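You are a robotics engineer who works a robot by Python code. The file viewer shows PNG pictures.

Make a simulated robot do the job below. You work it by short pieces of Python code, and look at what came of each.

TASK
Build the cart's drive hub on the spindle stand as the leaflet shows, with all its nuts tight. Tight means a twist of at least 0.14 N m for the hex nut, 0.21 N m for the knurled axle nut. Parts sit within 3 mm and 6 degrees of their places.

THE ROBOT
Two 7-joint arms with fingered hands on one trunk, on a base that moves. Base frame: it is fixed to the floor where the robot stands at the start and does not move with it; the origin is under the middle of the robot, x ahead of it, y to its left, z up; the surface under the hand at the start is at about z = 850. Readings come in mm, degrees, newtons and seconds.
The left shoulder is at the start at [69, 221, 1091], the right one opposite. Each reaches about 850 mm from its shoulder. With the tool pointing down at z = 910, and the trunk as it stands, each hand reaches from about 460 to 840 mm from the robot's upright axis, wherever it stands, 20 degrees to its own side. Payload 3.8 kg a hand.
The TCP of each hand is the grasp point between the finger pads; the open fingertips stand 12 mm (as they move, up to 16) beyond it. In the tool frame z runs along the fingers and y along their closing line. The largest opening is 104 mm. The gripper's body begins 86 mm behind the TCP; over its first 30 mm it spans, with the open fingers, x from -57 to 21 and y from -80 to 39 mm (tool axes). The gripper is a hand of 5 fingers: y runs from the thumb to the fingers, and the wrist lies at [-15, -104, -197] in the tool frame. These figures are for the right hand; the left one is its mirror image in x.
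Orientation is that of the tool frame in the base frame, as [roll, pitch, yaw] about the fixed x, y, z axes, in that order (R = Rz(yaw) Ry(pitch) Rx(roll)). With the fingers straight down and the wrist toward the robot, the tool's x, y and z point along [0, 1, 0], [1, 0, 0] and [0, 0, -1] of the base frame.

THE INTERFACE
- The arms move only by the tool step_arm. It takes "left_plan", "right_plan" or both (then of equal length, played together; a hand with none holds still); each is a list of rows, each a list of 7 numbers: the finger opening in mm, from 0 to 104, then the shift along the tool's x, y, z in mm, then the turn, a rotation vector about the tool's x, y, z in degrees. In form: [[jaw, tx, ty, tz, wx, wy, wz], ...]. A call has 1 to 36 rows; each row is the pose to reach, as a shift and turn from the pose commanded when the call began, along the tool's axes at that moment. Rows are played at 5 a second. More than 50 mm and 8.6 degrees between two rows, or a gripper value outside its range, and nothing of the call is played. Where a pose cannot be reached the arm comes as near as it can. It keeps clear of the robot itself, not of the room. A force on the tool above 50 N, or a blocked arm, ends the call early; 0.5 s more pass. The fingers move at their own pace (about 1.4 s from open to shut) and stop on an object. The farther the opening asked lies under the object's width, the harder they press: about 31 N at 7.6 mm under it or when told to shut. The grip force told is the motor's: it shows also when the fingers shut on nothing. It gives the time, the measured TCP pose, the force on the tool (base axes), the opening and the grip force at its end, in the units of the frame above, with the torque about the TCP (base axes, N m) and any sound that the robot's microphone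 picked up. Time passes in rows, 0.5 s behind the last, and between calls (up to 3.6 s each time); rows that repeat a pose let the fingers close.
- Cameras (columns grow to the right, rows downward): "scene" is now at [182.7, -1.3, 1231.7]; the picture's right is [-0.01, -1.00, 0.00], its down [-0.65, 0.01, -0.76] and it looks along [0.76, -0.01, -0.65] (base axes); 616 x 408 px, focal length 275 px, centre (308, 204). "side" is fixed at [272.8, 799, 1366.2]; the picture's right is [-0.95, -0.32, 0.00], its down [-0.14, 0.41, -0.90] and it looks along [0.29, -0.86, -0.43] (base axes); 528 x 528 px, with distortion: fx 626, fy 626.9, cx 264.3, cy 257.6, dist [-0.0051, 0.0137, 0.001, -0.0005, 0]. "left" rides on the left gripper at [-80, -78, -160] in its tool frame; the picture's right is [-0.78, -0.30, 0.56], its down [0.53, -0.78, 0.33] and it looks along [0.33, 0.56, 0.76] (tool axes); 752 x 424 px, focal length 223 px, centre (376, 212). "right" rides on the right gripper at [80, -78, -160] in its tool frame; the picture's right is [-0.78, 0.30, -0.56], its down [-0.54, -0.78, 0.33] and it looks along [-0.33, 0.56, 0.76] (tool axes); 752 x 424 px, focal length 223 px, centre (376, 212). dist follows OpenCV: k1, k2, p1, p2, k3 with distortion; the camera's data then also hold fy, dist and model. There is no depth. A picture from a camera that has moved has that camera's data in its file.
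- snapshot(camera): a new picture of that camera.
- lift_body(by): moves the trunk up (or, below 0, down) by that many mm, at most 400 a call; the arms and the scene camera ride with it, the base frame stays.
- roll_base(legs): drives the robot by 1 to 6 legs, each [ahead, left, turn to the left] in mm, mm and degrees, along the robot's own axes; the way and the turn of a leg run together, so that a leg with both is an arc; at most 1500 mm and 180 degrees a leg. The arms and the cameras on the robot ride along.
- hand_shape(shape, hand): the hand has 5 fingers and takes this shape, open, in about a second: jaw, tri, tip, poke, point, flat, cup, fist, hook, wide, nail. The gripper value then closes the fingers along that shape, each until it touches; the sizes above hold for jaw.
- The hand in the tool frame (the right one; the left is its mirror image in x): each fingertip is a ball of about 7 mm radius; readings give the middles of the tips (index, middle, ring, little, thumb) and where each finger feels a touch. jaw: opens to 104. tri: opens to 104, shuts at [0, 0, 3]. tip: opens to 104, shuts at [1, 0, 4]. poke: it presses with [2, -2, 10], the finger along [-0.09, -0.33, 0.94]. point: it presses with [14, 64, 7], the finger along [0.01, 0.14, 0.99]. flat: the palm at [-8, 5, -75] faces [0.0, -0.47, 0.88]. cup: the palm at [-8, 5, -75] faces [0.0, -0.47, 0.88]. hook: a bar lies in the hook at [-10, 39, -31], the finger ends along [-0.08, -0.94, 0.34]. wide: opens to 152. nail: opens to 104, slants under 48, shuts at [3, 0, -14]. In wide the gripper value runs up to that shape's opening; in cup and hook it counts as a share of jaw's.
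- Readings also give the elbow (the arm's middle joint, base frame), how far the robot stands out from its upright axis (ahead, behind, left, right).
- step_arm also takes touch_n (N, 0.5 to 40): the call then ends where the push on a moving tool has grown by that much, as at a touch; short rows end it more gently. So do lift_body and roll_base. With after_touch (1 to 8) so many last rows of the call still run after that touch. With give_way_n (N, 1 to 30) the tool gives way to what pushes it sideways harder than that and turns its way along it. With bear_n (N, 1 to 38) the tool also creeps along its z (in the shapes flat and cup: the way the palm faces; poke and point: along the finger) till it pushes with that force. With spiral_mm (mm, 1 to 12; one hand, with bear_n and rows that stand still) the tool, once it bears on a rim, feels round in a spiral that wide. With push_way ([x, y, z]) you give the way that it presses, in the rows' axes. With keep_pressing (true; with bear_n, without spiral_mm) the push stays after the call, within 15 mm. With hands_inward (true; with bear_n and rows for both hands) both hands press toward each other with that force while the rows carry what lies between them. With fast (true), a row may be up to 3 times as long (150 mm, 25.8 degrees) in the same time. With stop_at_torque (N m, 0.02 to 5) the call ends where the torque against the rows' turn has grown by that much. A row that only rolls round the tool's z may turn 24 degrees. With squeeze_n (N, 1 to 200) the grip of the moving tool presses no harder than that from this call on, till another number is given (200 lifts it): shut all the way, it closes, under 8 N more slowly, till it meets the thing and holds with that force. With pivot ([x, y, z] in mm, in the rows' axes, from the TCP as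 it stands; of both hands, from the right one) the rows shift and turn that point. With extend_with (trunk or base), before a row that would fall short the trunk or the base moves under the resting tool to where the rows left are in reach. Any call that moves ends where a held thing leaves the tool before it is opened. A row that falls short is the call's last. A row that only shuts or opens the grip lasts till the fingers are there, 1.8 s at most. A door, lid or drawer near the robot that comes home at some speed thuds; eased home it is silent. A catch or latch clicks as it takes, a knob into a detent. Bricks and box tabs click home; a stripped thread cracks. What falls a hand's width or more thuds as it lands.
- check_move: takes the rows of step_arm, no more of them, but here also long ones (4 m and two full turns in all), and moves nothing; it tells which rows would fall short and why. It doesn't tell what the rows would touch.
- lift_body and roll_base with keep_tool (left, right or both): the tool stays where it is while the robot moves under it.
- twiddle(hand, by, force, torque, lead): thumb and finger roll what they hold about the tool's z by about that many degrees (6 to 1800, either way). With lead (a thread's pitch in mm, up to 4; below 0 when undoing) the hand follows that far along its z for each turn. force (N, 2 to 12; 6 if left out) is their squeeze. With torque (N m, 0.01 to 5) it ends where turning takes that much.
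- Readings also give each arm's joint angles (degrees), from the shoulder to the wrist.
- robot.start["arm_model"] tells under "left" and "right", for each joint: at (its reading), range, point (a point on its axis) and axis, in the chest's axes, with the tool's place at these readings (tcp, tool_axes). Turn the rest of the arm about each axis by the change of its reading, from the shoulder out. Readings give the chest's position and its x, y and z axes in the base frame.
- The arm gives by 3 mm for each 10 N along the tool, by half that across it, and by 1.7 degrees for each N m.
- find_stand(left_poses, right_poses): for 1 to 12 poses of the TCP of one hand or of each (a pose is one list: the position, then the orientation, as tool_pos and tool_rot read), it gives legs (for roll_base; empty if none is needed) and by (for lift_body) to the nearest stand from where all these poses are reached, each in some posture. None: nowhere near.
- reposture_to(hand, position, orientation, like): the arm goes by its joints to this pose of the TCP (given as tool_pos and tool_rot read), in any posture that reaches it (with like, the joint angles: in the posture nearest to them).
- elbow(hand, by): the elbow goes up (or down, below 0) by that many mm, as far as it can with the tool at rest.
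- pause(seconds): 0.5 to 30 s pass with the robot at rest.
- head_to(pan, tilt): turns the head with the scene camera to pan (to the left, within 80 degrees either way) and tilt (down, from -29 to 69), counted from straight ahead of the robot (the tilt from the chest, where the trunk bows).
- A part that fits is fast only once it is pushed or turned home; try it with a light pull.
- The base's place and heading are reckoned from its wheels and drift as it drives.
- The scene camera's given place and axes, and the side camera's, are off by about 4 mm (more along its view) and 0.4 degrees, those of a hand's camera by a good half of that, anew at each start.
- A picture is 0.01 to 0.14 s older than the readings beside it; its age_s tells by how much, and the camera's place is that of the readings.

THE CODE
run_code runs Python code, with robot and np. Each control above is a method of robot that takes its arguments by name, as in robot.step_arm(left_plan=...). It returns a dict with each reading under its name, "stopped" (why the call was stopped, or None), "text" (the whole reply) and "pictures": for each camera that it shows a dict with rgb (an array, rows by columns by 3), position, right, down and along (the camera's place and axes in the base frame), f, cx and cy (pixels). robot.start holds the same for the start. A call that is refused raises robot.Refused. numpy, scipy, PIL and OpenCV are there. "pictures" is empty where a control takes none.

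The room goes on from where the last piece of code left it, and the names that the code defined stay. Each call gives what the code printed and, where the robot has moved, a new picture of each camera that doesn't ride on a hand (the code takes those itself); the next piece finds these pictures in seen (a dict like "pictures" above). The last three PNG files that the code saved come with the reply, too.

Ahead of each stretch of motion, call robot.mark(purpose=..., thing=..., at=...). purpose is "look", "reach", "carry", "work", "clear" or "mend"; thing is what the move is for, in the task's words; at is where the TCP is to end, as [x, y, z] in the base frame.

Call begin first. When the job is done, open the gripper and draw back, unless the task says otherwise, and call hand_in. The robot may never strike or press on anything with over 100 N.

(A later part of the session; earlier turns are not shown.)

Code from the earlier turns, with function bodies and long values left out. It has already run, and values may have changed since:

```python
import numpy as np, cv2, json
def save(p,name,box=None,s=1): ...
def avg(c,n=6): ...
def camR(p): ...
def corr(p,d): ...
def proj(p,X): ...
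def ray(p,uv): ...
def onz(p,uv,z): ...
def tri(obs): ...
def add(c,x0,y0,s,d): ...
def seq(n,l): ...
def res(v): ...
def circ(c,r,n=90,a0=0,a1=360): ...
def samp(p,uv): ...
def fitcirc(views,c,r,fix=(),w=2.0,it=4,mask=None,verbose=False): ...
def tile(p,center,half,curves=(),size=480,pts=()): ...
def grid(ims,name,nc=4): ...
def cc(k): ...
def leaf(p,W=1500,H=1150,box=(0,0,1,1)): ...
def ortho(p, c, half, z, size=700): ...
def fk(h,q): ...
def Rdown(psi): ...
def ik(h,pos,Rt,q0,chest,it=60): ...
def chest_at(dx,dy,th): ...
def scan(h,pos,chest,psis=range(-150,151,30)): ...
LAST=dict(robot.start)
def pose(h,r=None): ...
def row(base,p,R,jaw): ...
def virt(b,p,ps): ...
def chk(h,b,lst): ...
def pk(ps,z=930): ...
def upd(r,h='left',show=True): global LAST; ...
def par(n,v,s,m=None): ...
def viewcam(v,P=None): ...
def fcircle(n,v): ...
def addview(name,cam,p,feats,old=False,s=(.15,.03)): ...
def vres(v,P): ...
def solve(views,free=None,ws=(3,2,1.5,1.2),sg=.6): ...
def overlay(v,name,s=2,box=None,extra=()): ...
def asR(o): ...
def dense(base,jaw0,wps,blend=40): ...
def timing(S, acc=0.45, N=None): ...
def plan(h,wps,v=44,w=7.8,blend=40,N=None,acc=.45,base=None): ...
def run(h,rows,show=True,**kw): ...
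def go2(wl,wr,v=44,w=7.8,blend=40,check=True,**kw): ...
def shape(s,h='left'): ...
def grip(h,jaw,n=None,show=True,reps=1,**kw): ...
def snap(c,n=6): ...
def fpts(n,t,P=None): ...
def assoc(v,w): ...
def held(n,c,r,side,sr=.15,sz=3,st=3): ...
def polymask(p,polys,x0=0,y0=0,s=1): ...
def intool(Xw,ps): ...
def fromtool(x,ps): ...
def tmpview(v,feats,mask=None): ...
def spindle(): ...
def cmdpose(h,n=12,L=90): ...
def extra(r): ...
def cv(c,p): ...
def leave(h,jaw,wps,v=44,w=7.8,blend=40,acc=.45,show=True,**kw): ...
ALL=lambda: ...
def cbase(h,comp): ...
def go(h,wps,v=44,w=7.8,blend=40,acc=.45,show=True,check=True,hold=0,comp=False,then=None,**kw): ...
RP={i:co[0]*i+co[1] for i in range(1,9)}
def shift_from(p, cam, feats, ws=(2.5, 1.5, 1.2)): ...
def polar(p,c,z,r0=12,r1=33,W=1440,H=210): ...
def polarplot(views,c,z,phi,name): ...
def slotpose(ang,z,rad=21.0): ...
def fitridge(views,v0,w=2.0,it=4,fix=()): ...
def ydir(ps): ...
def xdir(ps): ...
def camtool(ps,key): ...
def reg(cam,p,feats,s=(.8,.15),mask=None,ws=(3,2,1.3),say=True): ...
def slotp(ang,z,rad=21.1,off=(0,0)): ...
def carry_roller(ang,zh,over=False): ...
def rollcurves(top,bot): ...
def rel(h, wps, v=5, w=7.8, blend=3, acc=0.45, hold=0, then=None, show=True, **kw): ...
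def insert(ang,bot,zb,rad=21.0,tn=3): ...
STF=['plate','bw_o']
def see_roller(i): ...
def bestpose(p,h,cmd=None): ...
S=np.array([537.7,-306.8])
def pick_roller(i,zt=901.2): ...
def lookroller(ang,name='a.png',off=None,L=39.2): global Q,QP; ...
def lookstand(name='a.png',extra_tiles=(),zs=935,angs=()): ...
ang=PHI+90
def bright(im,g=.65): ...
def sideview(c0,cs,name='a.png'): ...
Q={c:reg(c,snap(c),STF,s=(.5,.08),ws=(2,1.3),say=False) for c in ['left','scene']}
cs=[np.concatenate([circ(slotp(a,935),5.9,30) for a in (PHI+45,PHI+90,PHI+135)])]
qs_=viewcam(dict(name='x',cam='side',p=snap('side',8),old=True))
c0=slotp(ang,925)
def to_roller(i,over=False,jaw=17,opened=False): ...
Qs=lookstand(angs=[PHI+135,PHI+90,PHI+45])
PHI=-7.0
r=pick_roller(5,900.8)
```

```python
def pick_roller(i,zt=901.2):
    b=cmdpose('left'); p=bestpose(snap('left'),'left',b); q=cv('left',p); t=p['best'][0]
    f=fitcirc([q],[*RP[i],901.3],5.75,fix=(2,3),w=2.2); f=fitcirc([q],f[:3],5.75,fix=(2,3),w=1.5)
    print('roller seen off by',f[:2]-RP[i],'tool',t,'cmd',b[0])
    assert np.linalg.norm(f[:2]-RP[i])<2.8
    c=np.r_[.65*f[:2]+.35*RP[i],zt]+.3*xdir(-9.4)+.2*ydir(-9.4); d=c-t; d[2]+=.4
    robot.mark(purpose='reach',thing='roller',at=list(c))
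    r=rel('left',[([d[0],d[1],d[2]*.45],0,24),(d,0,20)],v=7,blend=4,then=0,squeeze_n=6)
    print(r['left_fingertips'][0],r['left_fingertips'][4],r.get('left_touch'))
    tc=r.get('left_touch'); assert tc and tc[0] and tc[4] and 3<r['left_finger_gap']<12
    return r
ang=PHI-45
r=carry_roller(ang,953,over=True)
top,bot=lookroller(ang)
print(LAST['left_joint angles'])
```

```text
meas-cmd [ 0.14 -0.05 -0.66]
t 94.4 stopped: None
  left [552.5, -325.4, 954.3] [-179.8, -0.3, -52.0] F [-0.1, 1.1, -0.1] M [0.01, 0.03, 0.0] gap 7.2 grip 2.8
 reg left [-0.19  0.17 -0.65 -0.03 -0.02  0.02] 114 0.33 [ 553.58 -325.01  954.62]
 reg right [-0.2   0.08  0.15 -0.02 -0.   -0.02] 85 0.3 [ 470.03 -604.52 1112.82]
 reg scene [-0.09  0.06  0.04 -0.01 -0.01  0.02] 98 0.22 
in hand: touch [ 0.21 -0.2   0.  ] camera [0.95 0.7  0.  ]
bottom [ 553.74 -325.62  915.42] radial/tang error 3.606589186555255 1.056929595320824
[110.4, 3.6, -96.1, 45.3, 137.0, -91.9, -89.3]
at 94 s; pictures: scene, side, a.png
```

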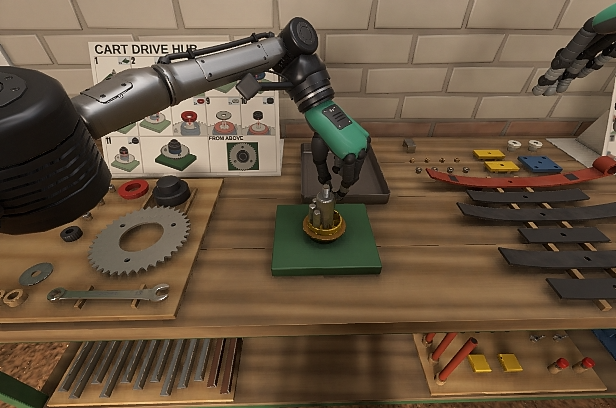

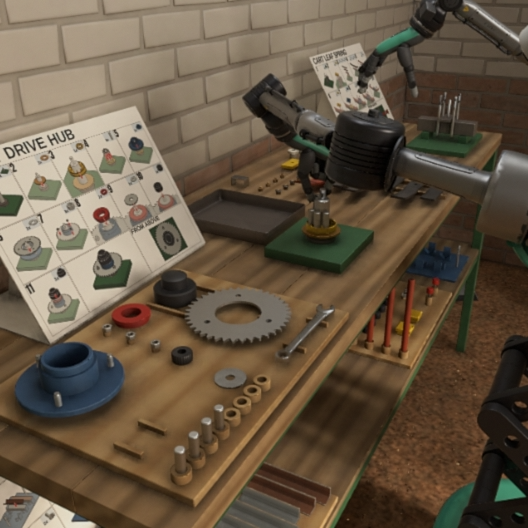

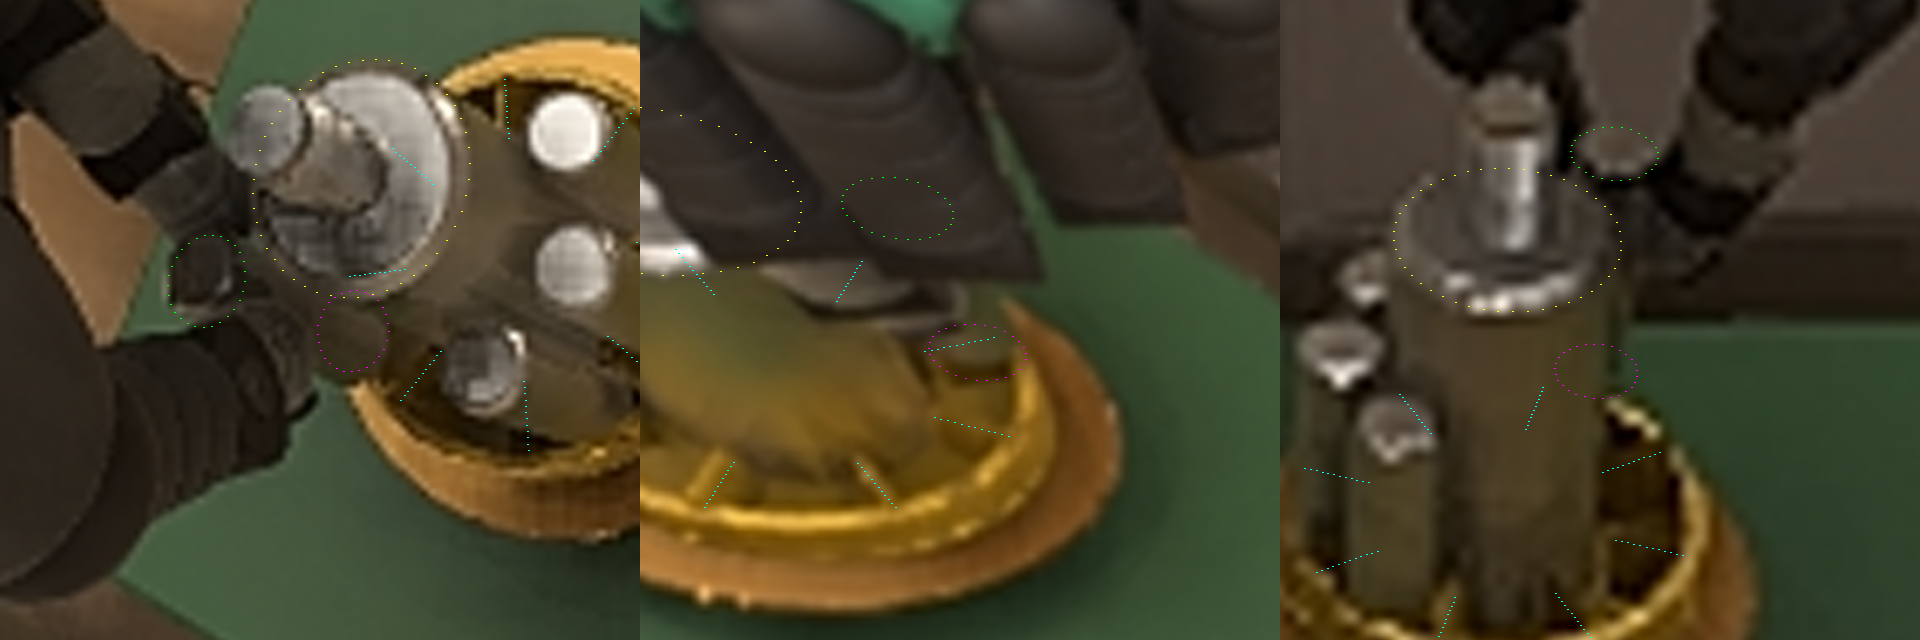

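```python
r=insert(ang,bot,892,rad=21.3)
top,bot=lookroller(ang)
```

```text
t 96.5 stopped: None
  left [549.4, -322.4, 932.6] [-179.9, -0.3, -52.0] F [-0.5, -0.3, 1.7] M [-0.01, -0.01, 0.0] gap 9.3 grip 2.9
[-1.2, 11.2, 4.6] [-0.2, -11.9, 2.8] [[0.7, 5.3, 3.5], None, None, None, [1.6, -6.3, 2.7]]
 reg left [-0.3   0.49 -1.01 -0.08 -0.02  0.02] 111 0.25 [ 550.81 -322.18  932.65]
 reg right [-0.11  0.1   0.08 -0.01 -0.   -0.02] 74 0.21 [ 470.01 -604.38 1112.72]
 reg scene [-0.03  0.04  0.03 -0.    0.01  0.02] 96 0.29 
in hand: touch [0.8  0.05 0.  ] camera [ 0.92  0.43 -0.  ]
bottom [ 551.15 -323.01  893.45] radial/tang error -0.05113861385367906 0.6195481008193454
at 97 s; pictures: scene, side, a.png
```

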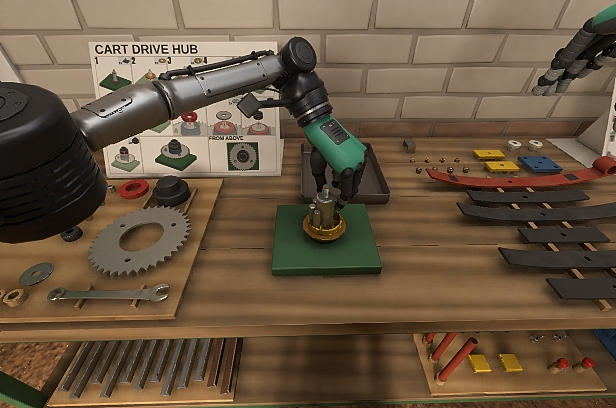

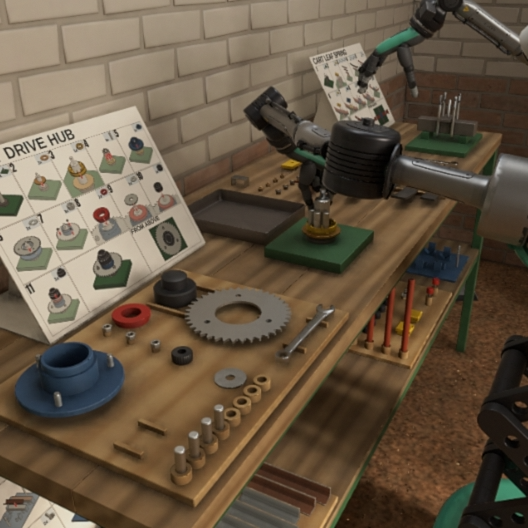

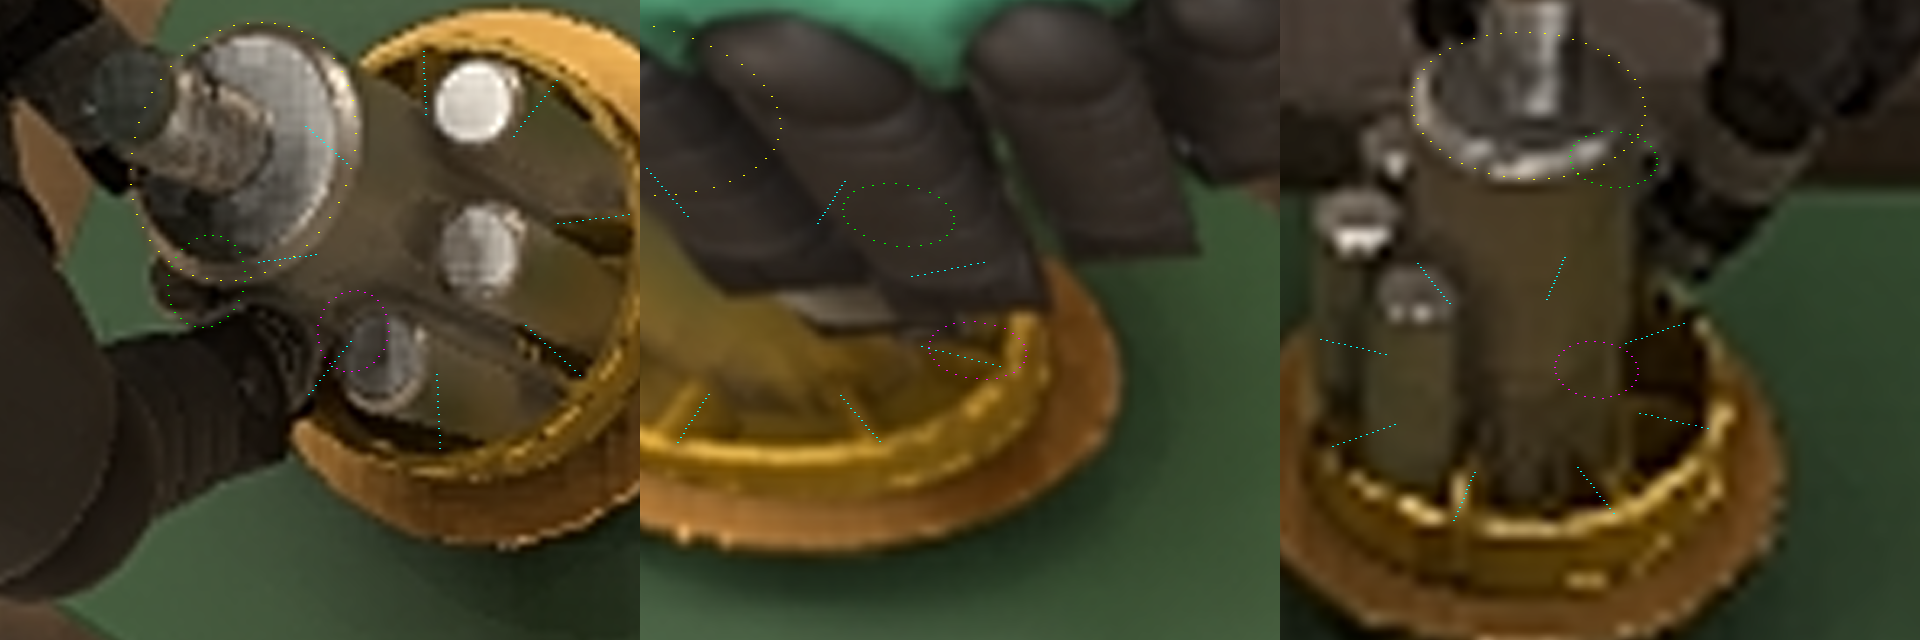

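```python
b=cmdpose('left'); print(b[0],np.linalg.norm(b[0][:2]-S),np.degrees(np.arctan2(*(b[0][:2]-S)[::-1])))
TURN=137.; st_=timing(TURN/6.5,.4)*6.5; e0=b[0]-slotp(ang,933.8,20.7); rows=[]
for i,a in enumerate(st_):
    k=max(0,1-(i+1)/4)
    rows.append(row(b,slotp(ang+a,933.8,20.7)+k*e0,Rdown(ang+a-90),0))
print(len(rows),robot.check_move(left_plan=rows)['text'].split('\n')[0],e0)
robot.mark(purpose='work',thing='roller cage (turn it with the held roller)',at=list(slotp(ang+TURN,934)))
r=run('left',rows,touch_n=9,squeeze_n=8); extra(r); print(r['left_fingertips'][0],r['left_fingertips'][4],r.get('left_touch'))
top,bot=lookroller(ang+TURN)
polarplot([Q['right'],Q['scene'],Q['left']],S,907,PHI,'b.png')
```

```text
[ 549.37 -323.35  930.98] 20.251550654352798 -54.795520331315416
24 every row is in reach [-1.07 -0.24 -2.82]
t 101.7 stopped: None
  left [539.3, -286.6, 934.8] [-179.9, 0.0, 85.2] F [1.4, 0.2, -0.4] M [-0.05, 0.0, -0.01] gap 8.5 grip 3.6
[-1.6, 10.1, 4.1] [-0.5, -12.6, 2.7] [[-0.1, 5.3, 5.2], None, None, None, [0.4, -6.7, 2.4]]
cmdpose residual 1.3120747689637866
 reg left [-0.09  0.   -0.11 -0.   -0.01 -0.  ] 97 0.28 [ 539.66 -286.17  934.2 ]
 reg right [-0.2   0.08  0.18 -0.02  0.   -0.04] 94 0.28 [ 470.13 -604.43 1112.66]
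 reg scene [0.01 0.03 0.13 0.01 0.01 0.02] 98 0.3 
in hand: touch [ 0.11 -0.85  0.  ] camera [ 1.01 -0.45 -0.  ]
bottom [ 539.05 -285.56  895.  ] radial/tang error 0.17317918344827984 0.5021643282675441
at 102 s; pictures: scene, side, a.png, b.png
```

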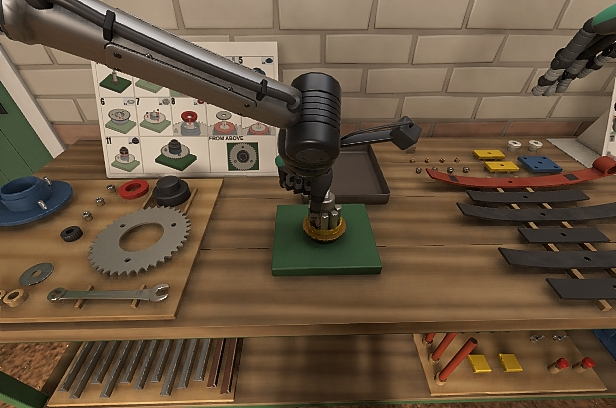

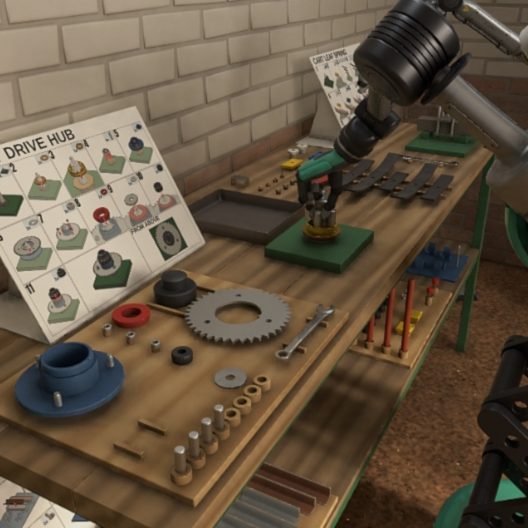

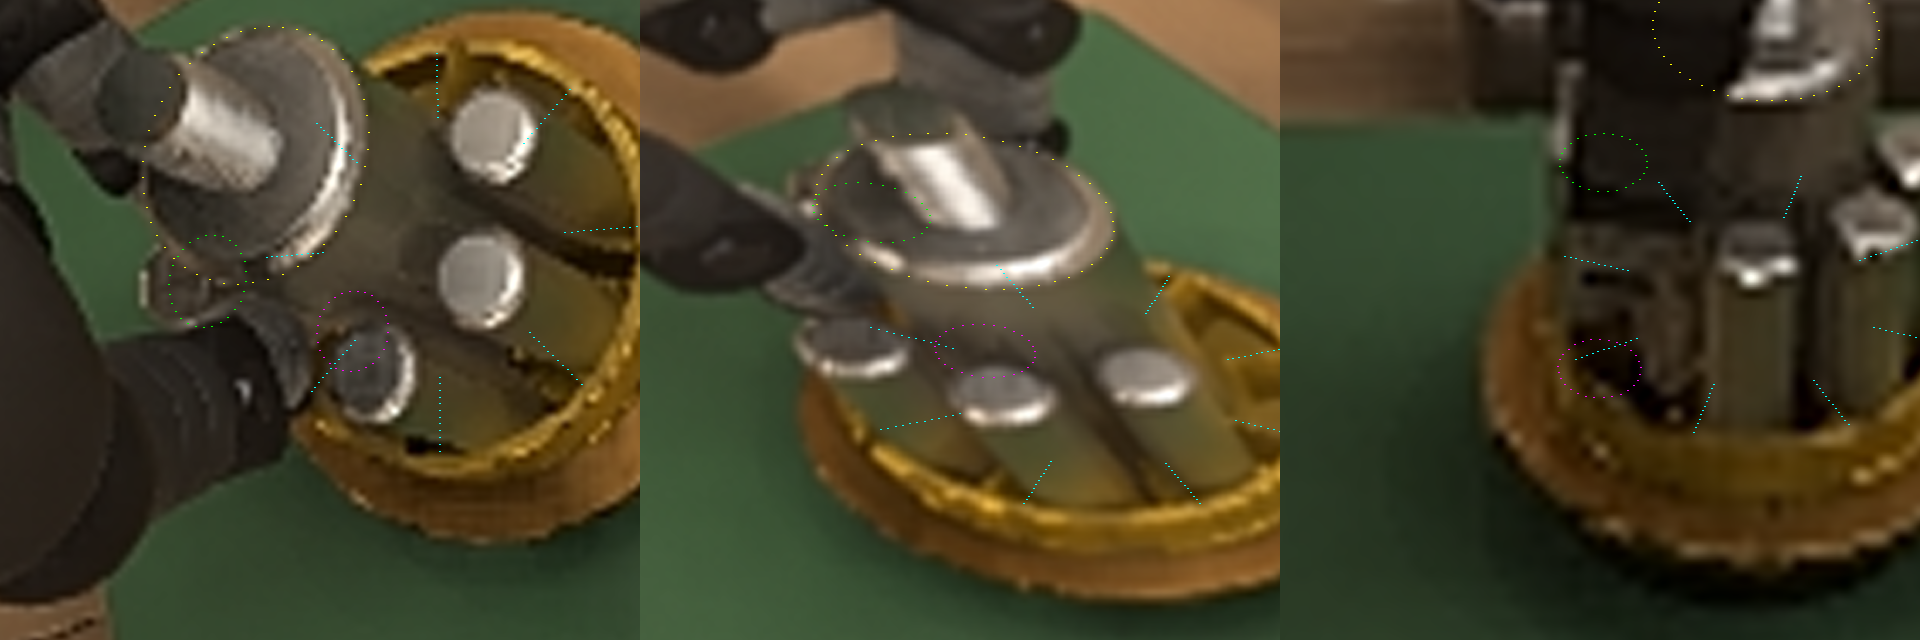

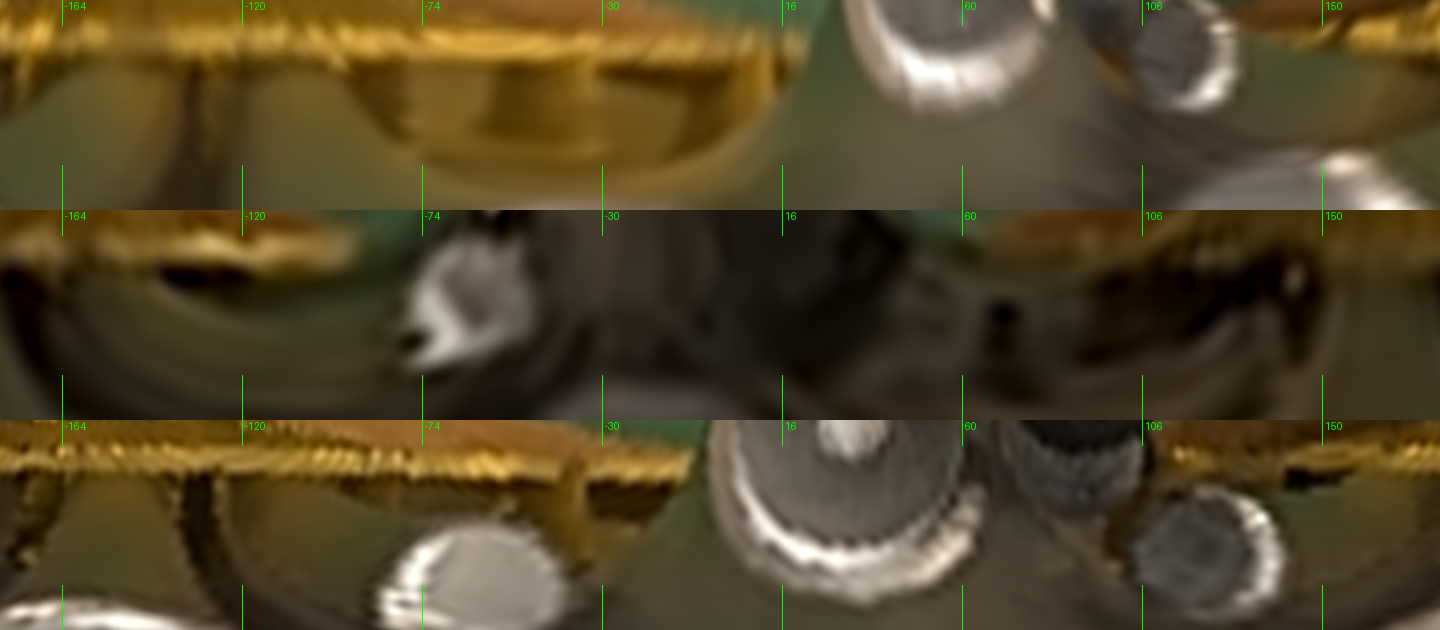

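```python
r=to_roller(4)
PHI=-14
Qs=lookstand(angs=[PHI+90,PHI+180,PHI+225,PHI+270])
polarplot([Qs['right'],Qs['scene']],S,907,PHI,'b.png')
def rollers_seen(Qs,angs):
    for a in angs:
        f=fitcirc(list(Qs.values()),slotp(a,934.5),5.6,fix=(3,),w=1.8); d=f[:2]-S
        print('%.0f: angle %.1f radius %.1f z %.1f'%(a,np.degrees(np.arctan2(d[1],d[0]))%360,np.linalg.norm(d),f[2]))
rollers_seen(Qs,[PHI+180,PHI+225,PHI+270])
```

```text
cmdpose residual 1.3120747689637866
t 106.7 stopped: None
  left [513.8, 269.1, 916.8] [-180.0, 0.1, 80.8] F [-0.9, 0.3, 0.4] M [0.02, -0.04, 0.01] gap 27.1 grip 0.1
166: angle 163.8 radius 22.6 z 936.1
211: angle 208.1 radius 22.6 z 936.8
256: angle 251.8 radius 21.4 z 937.2
at 107 s; pictures: scene, side, a.png, b.png
```

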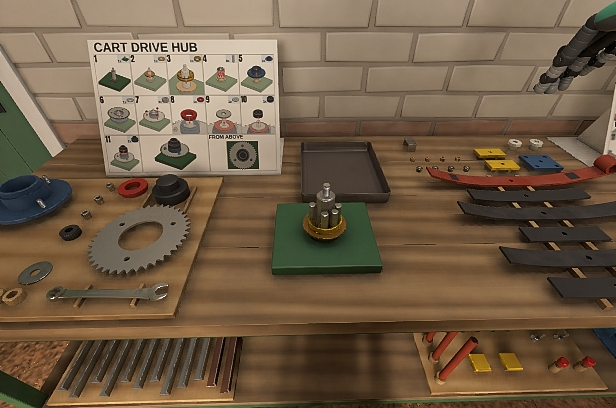

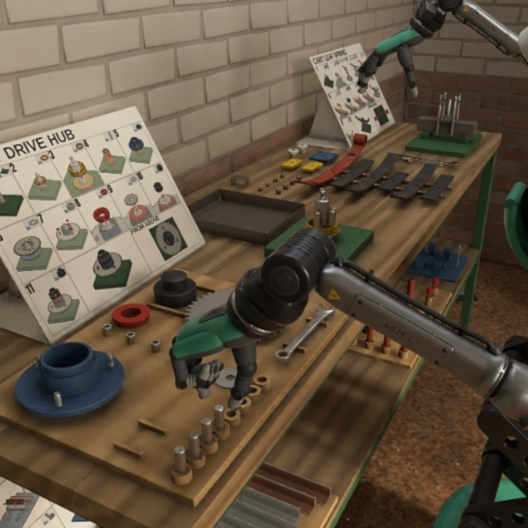

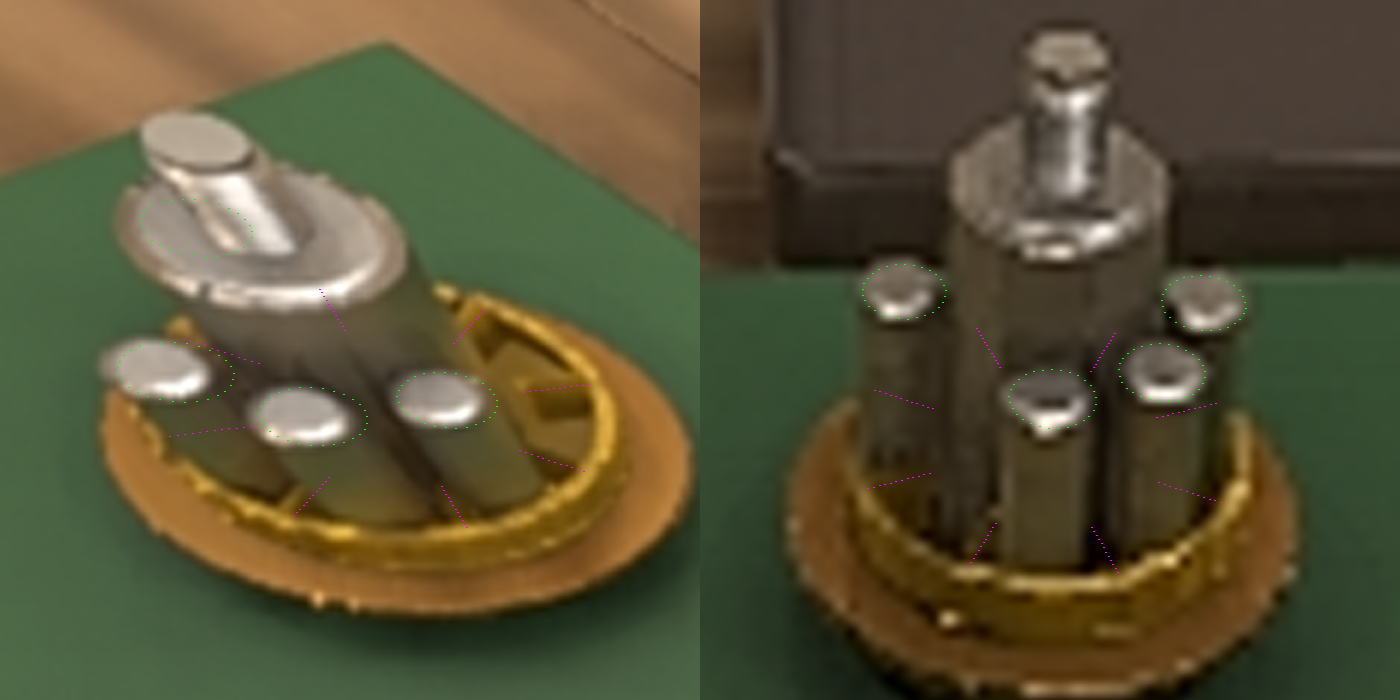

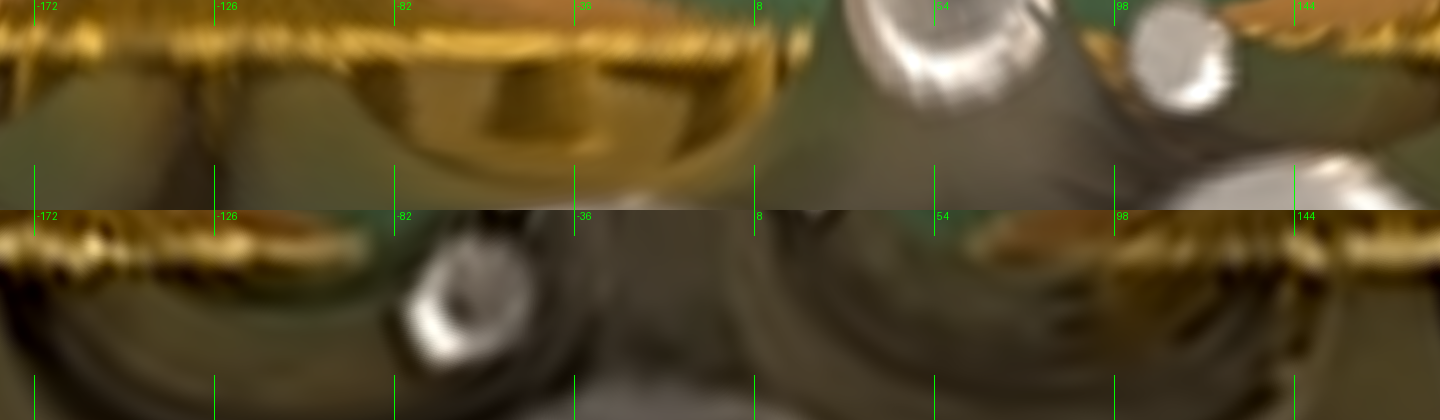

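```python
PHI=-13.7
r=pick_roller(4,901.5)
ang=PHI
r=carry_roller(ang,954,over=True)
top,bot=lookroller(ang)
b=cmdpose('left'); print(robot.check_move(left_plan=[row(b,slotp(PHI-45,1035,28),Rdown(PHI-135),0),row(b,slotp(PHI-45,948),Rdown(PHI-135),0)])['text'].split('\n')[0])
```

```text
roller seen off by [-0.39  1.29] tool [513.9  268.89 916.86] cmd [514.4  269.16 918.69]
t 109.3 stopped: None
  left [514.9, 271.5, 904.1] [-180.0, 0.1, 80.8] F [-0.2, -0.5, 0.0] M [-0.01, -0.01, -0.02] gap 9.7 grip 5.8
[-1.1, 11.8, 4.8] [-0.4, -10.8, 3.1] [[0.1, 6.8, 4.4], None, None, None, [1.3, -5.0, 2.5]]
  meas-cmd [ 0.31  0.66 -0.28]
t 113.5 stopped: None
  left [561.3, -313.2, 955.0] [179.7, 0.1, -13.6] F [0.2, 0.9, -1.2] M [-0.02, 0.02, 0.02] gap 8.2 grip 5.5
cmdpose residual 1.9376454054466095
 reg left [-0.23 -0.05  0.85  0.01 -0.06 -0.02] 118 0.41 [ 560.89 -313.78  954.47]
 reg right [ 0.16 -0.01  0.25  0.01  0.05  0.  ] 88 0.25 [ 470.3  -604.58 1112.5 ]
 reg scene [-0.12  0.03  0.06 -0.   -0.01  0.03] 96 0.21 
in hand: touch [-0.14  1.2   0.  ] camera [-0.18 -0.49 -0.01]
bottom [ 560.65 -314.08  915.28] radial/tang error 2.9249713652401828 -1.6406784071501845
cmdpose residual 1.9376454054466095
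every row is in reach
at 114 s; pictures: scene, side, a.png
```

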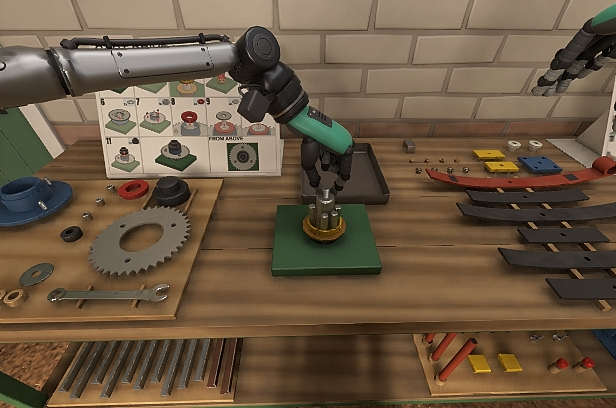

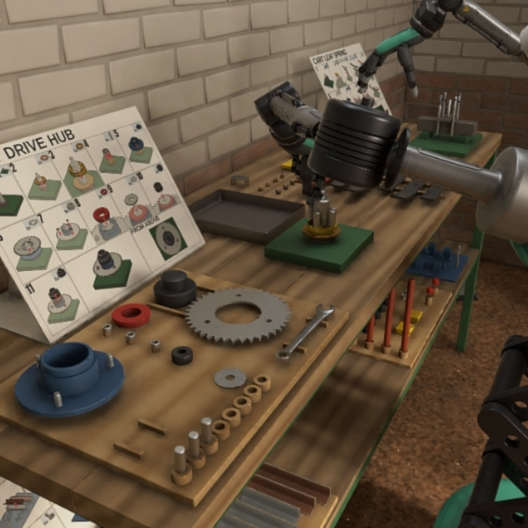

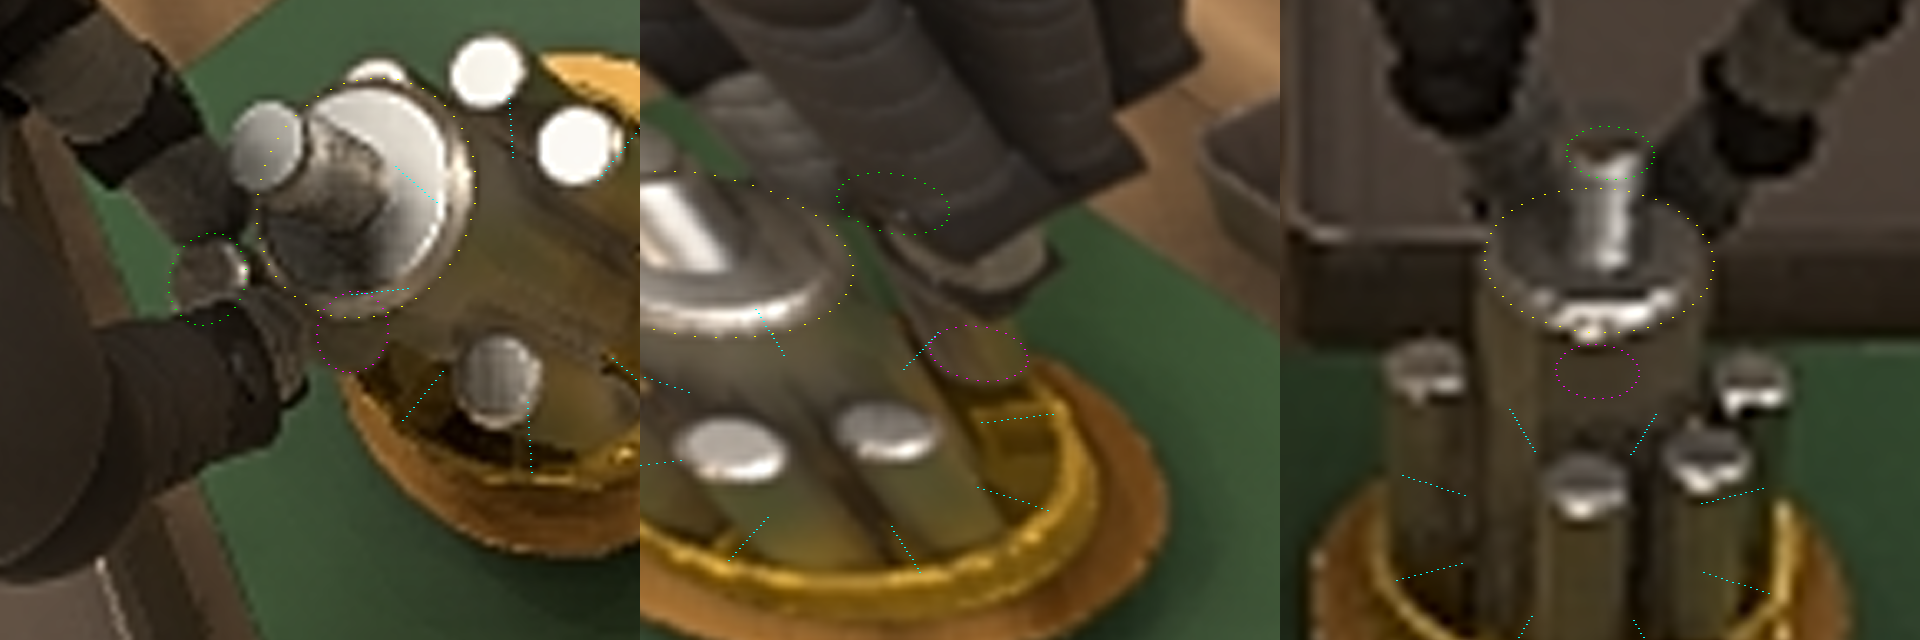

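```python
r=insert(ang,bot+[0,0,-1.5],892.5,rad=21.2)
z=pose('left')[0][2]; print('z',z)
top,bot=lookroller(ang,'b.png')
assert z<941.5
r=to_roller(3,over=True)
Qs=lookstand(angs=[PHI,PHI+90,PHI+180,PHI+225,PHI+270])
polarplot([Qs['right']],S,907,PHI,'c.png')
```

```text
cmdpose residual 1.9376454054466095
t 115.5 stopped: stopped in row 7 (left hand): the force on the tool changed by as much as was asked; the commanded pose now lies on the row's line, as far along as the tool got
  left [557.9, -311.2, 938.4] [179.7, 0.1, -13.5] F [-0.2, -0.1, 0.4] M [0.01, 0.02, 0.02] gap 8.2 grip 5.8
  >> stopped in row 7 (left hand): the force on the tool changed by as much as was asked; the commanded pose now lies on the row's line, as far along as the tool got
[-1.1, 11.8, 4.8] [-1.5, -10.2, 1.4] [[0.1, 7.5, 4.0], None, None, None, [-0.2, -4.4, 3.4]]
z 938.4
cmdpose residual 1.8981020398853659
 reg left [-0.78  0.31  1.01 -0.01 -0.12  0.01] 117 0.32 [ 558.97 -311.27  938.11]
 reg right [ 0.1  -0.04  0.29  0.01  0.06 -0.  ] 91 0.21 [ 470.13 -604.34 1112.42]
 reg scene [-0.09  0.05  0.12 -0.01 -0.01  0.02] 98 0.21 
in hand: touch [-0.03  1.2   0.  ] camera [-0.58  0.55 -0.  ]
bottom [ 558.47 -312.05  898.92] radial/tang error 0.3172603183540801 -0.1804328533780959
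cmdpose residual 1.8981020398853659
t 120.6 stopped: None
  left [518.0, 295.4, 921.6] [-179.8, -0.2, 80.6] F [0.2, 0.1, 0.6] M [0.02, 0.01, 0.0] gap 24.9 grip 0.0
at 121 s; pictures: scene, side, b.png, a.png, c.png
```

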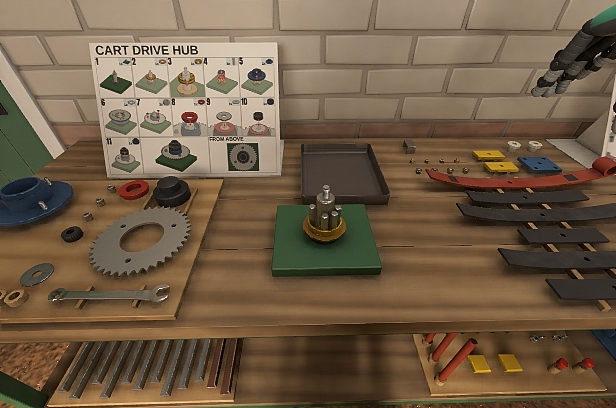

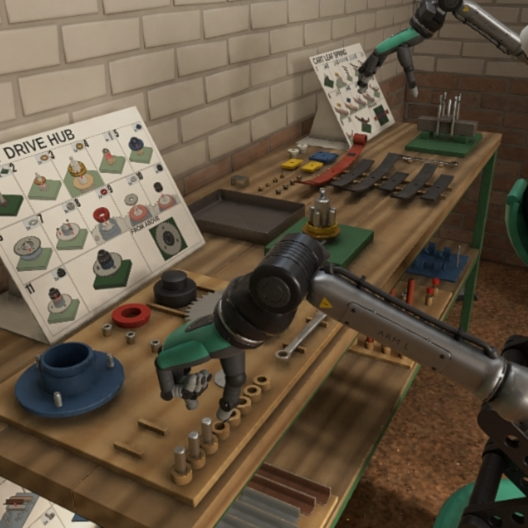

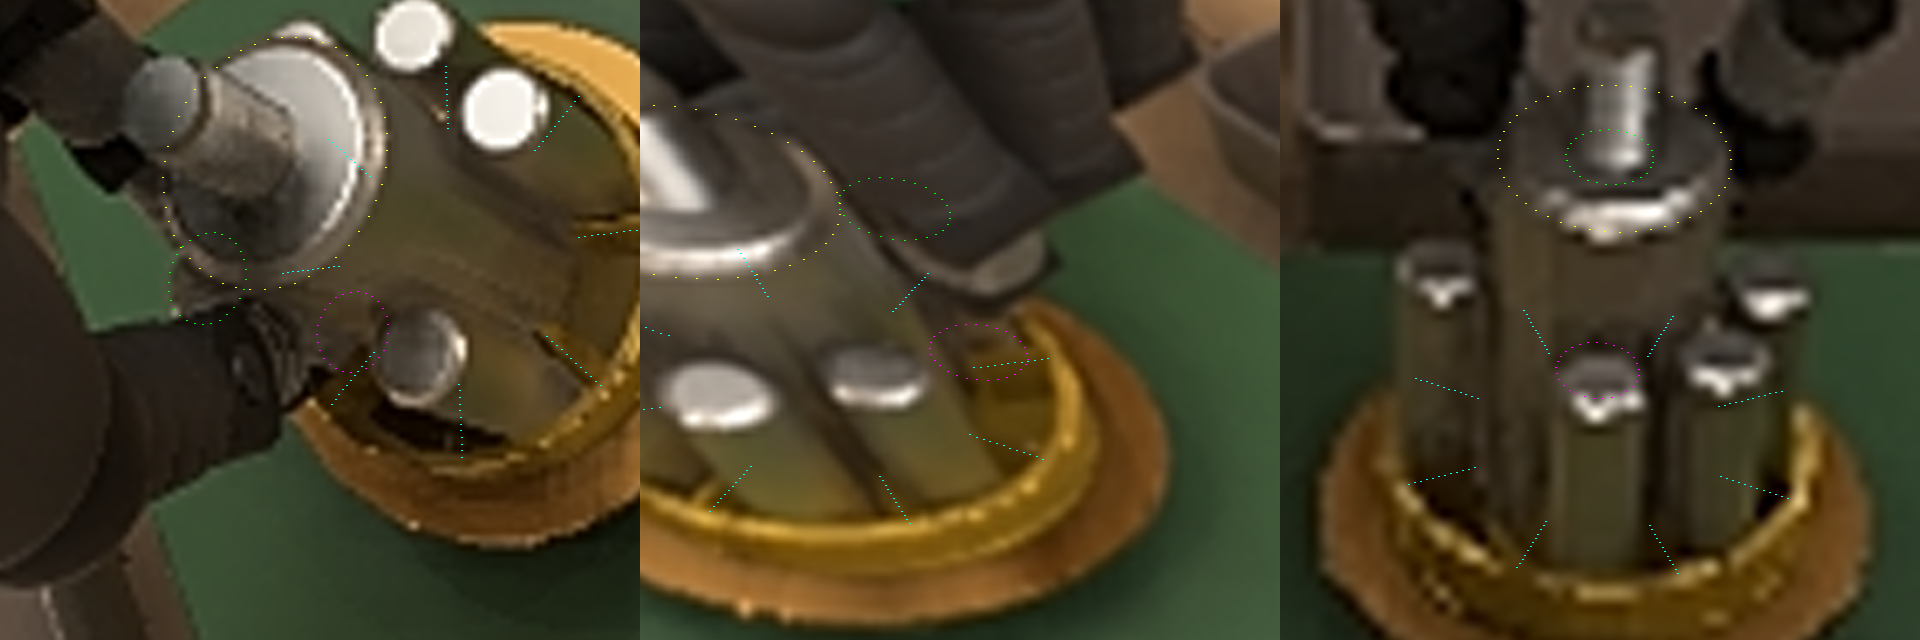

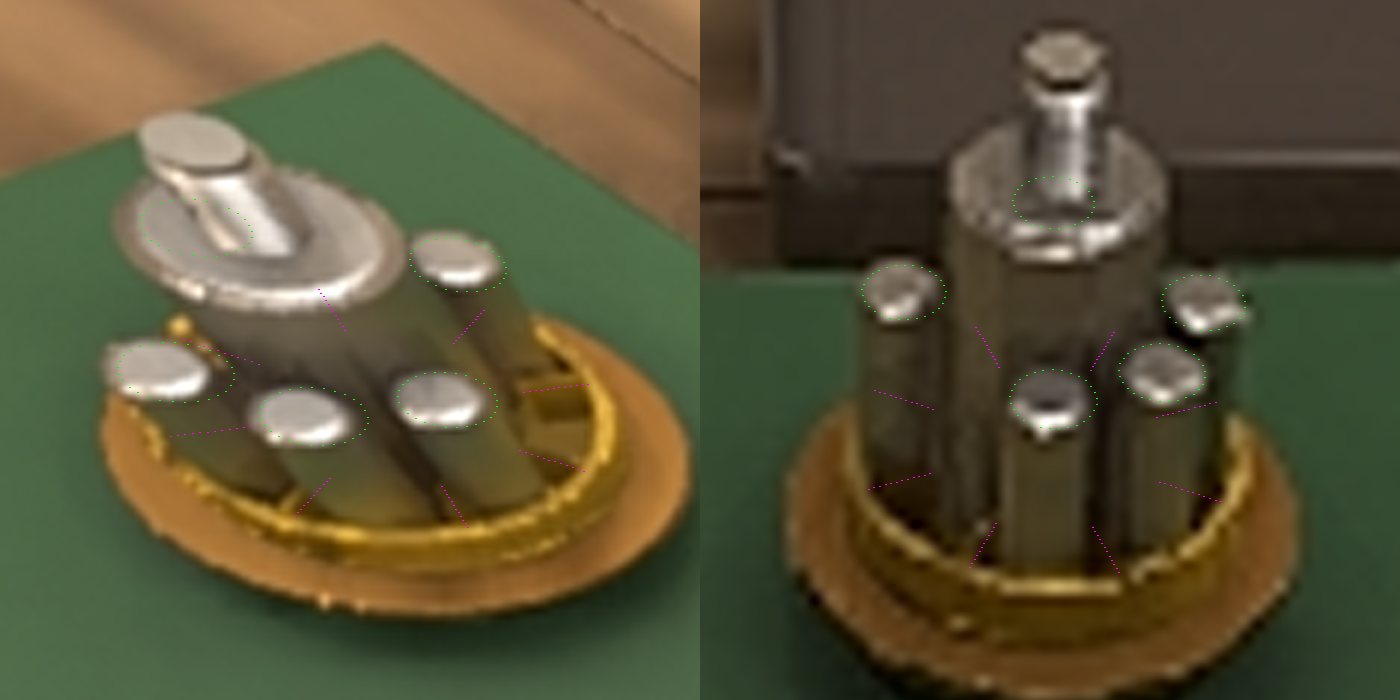

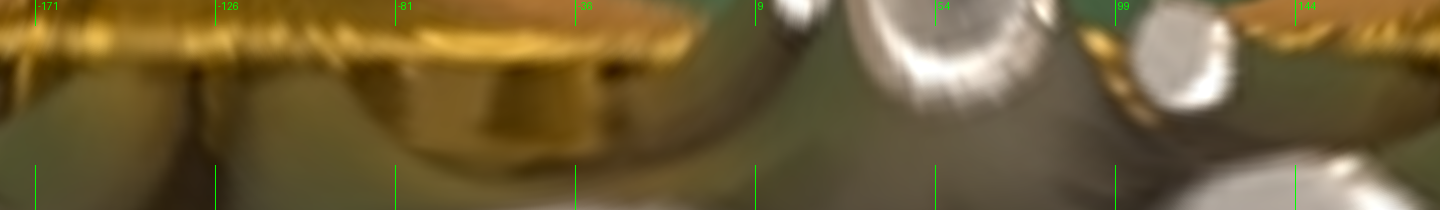

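```python
def pick_roller(i,zc=902.6):
    b=cmdpose('left'); p=bestpose(snap('left'),'left',b); q=cv('left',p); t=p['best'][0]
    f=fitcirc([q],[*RP[i],901.3],5.75,fix=(2,3),w=2.2); f=fitcirc([q],f[:3],5.75,fix=(2,3),w=1.5)
    print('roller seen off by',f[:2]-RP[i],'tool',t,'cmd',b[0])
    assert np.linalg.norm(f[:2]-RP[i])<2.8
    c=np.r_[.65*f[:2]+.35*RP[i],zc]+.4*xdir(-9.4)+.2*ydir(-9.4); d=c-t; d[2]=zc-b[0][2]
    robot.mark(purpose='reach',thing='roller',at=list(c))
    r=rel('left',[([d[0],d[1],d[2]*.45],0,24),(d,0,20)],v=7,blend=4,then=0,squeeze_n=6)
    print(r['left_fingertips'][0],r['left_fingertips'][4],r.get('left_touch'))
    tc=r.get('left_touch'); assert tc and tc[0] and tc[4] and 3<r['left_finger_gap']<12
    return r
PHI=-14.2
r=pick_roller(3)
ang=PHI-45
r=carry_roller(ang,980,over=True)
top,bot=lookroller(ang)
```

```text
roller seen off by [0.01 1.59] tool [517.84 294.96 920.63] cmd [518.06 295.08 920.79]
t 123.0 stopped: None
  left [518.2, 296.7, 904.1] [-179.9, -0.2, 80.6] F [-0.1, -0.7, 0.0] M [-0.02, 0.0, -0.03] gap 9.5 grip 5.9
[-1.2, 11.1, 4.3] [-0.7, -11.4, 3.8] [[-0.7, 6.6, 3.9], None, None, None, [1.3, -5.9, 3.1]]
cmdpose residual 1.5707360923206242
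  meas-cmd [-0.37  0.25  1.52]
t 128.1 stopped: None
  left [550.1, -329.3, 984.8] [179.8, 0.0, -59.1] F [0.2, 0.4, -0.1] M [-0.01, 0.02, 0.0] gap 7.8 grip 5.6
cmdpose residual 1.3067858228877434
 reg left [-0.49 -0.02 -0.87 -0.04 -0.05 -0.  ] 123 0.26 [ 550.39 -328.07  983.8 ]
 reg right [-0.01 -0.06  0.29  0.    0.05 -0.  ] 90 0.19 [ 470.22 -604.38 1112.39]
 reg scene [-0.07  0.03  0.01 -0.   -0.    0.01] 98 0.21 
in hand: touch [ 0.   -0.55  0.  ] camera [-0.09 -0.97 -0.  ]
bottom [ 551.02 -327.64  944.6 ] radial/tang error 3.6219138136740914 0.7658174231605608
at 128 s; pictures: scene, side, a.png
```

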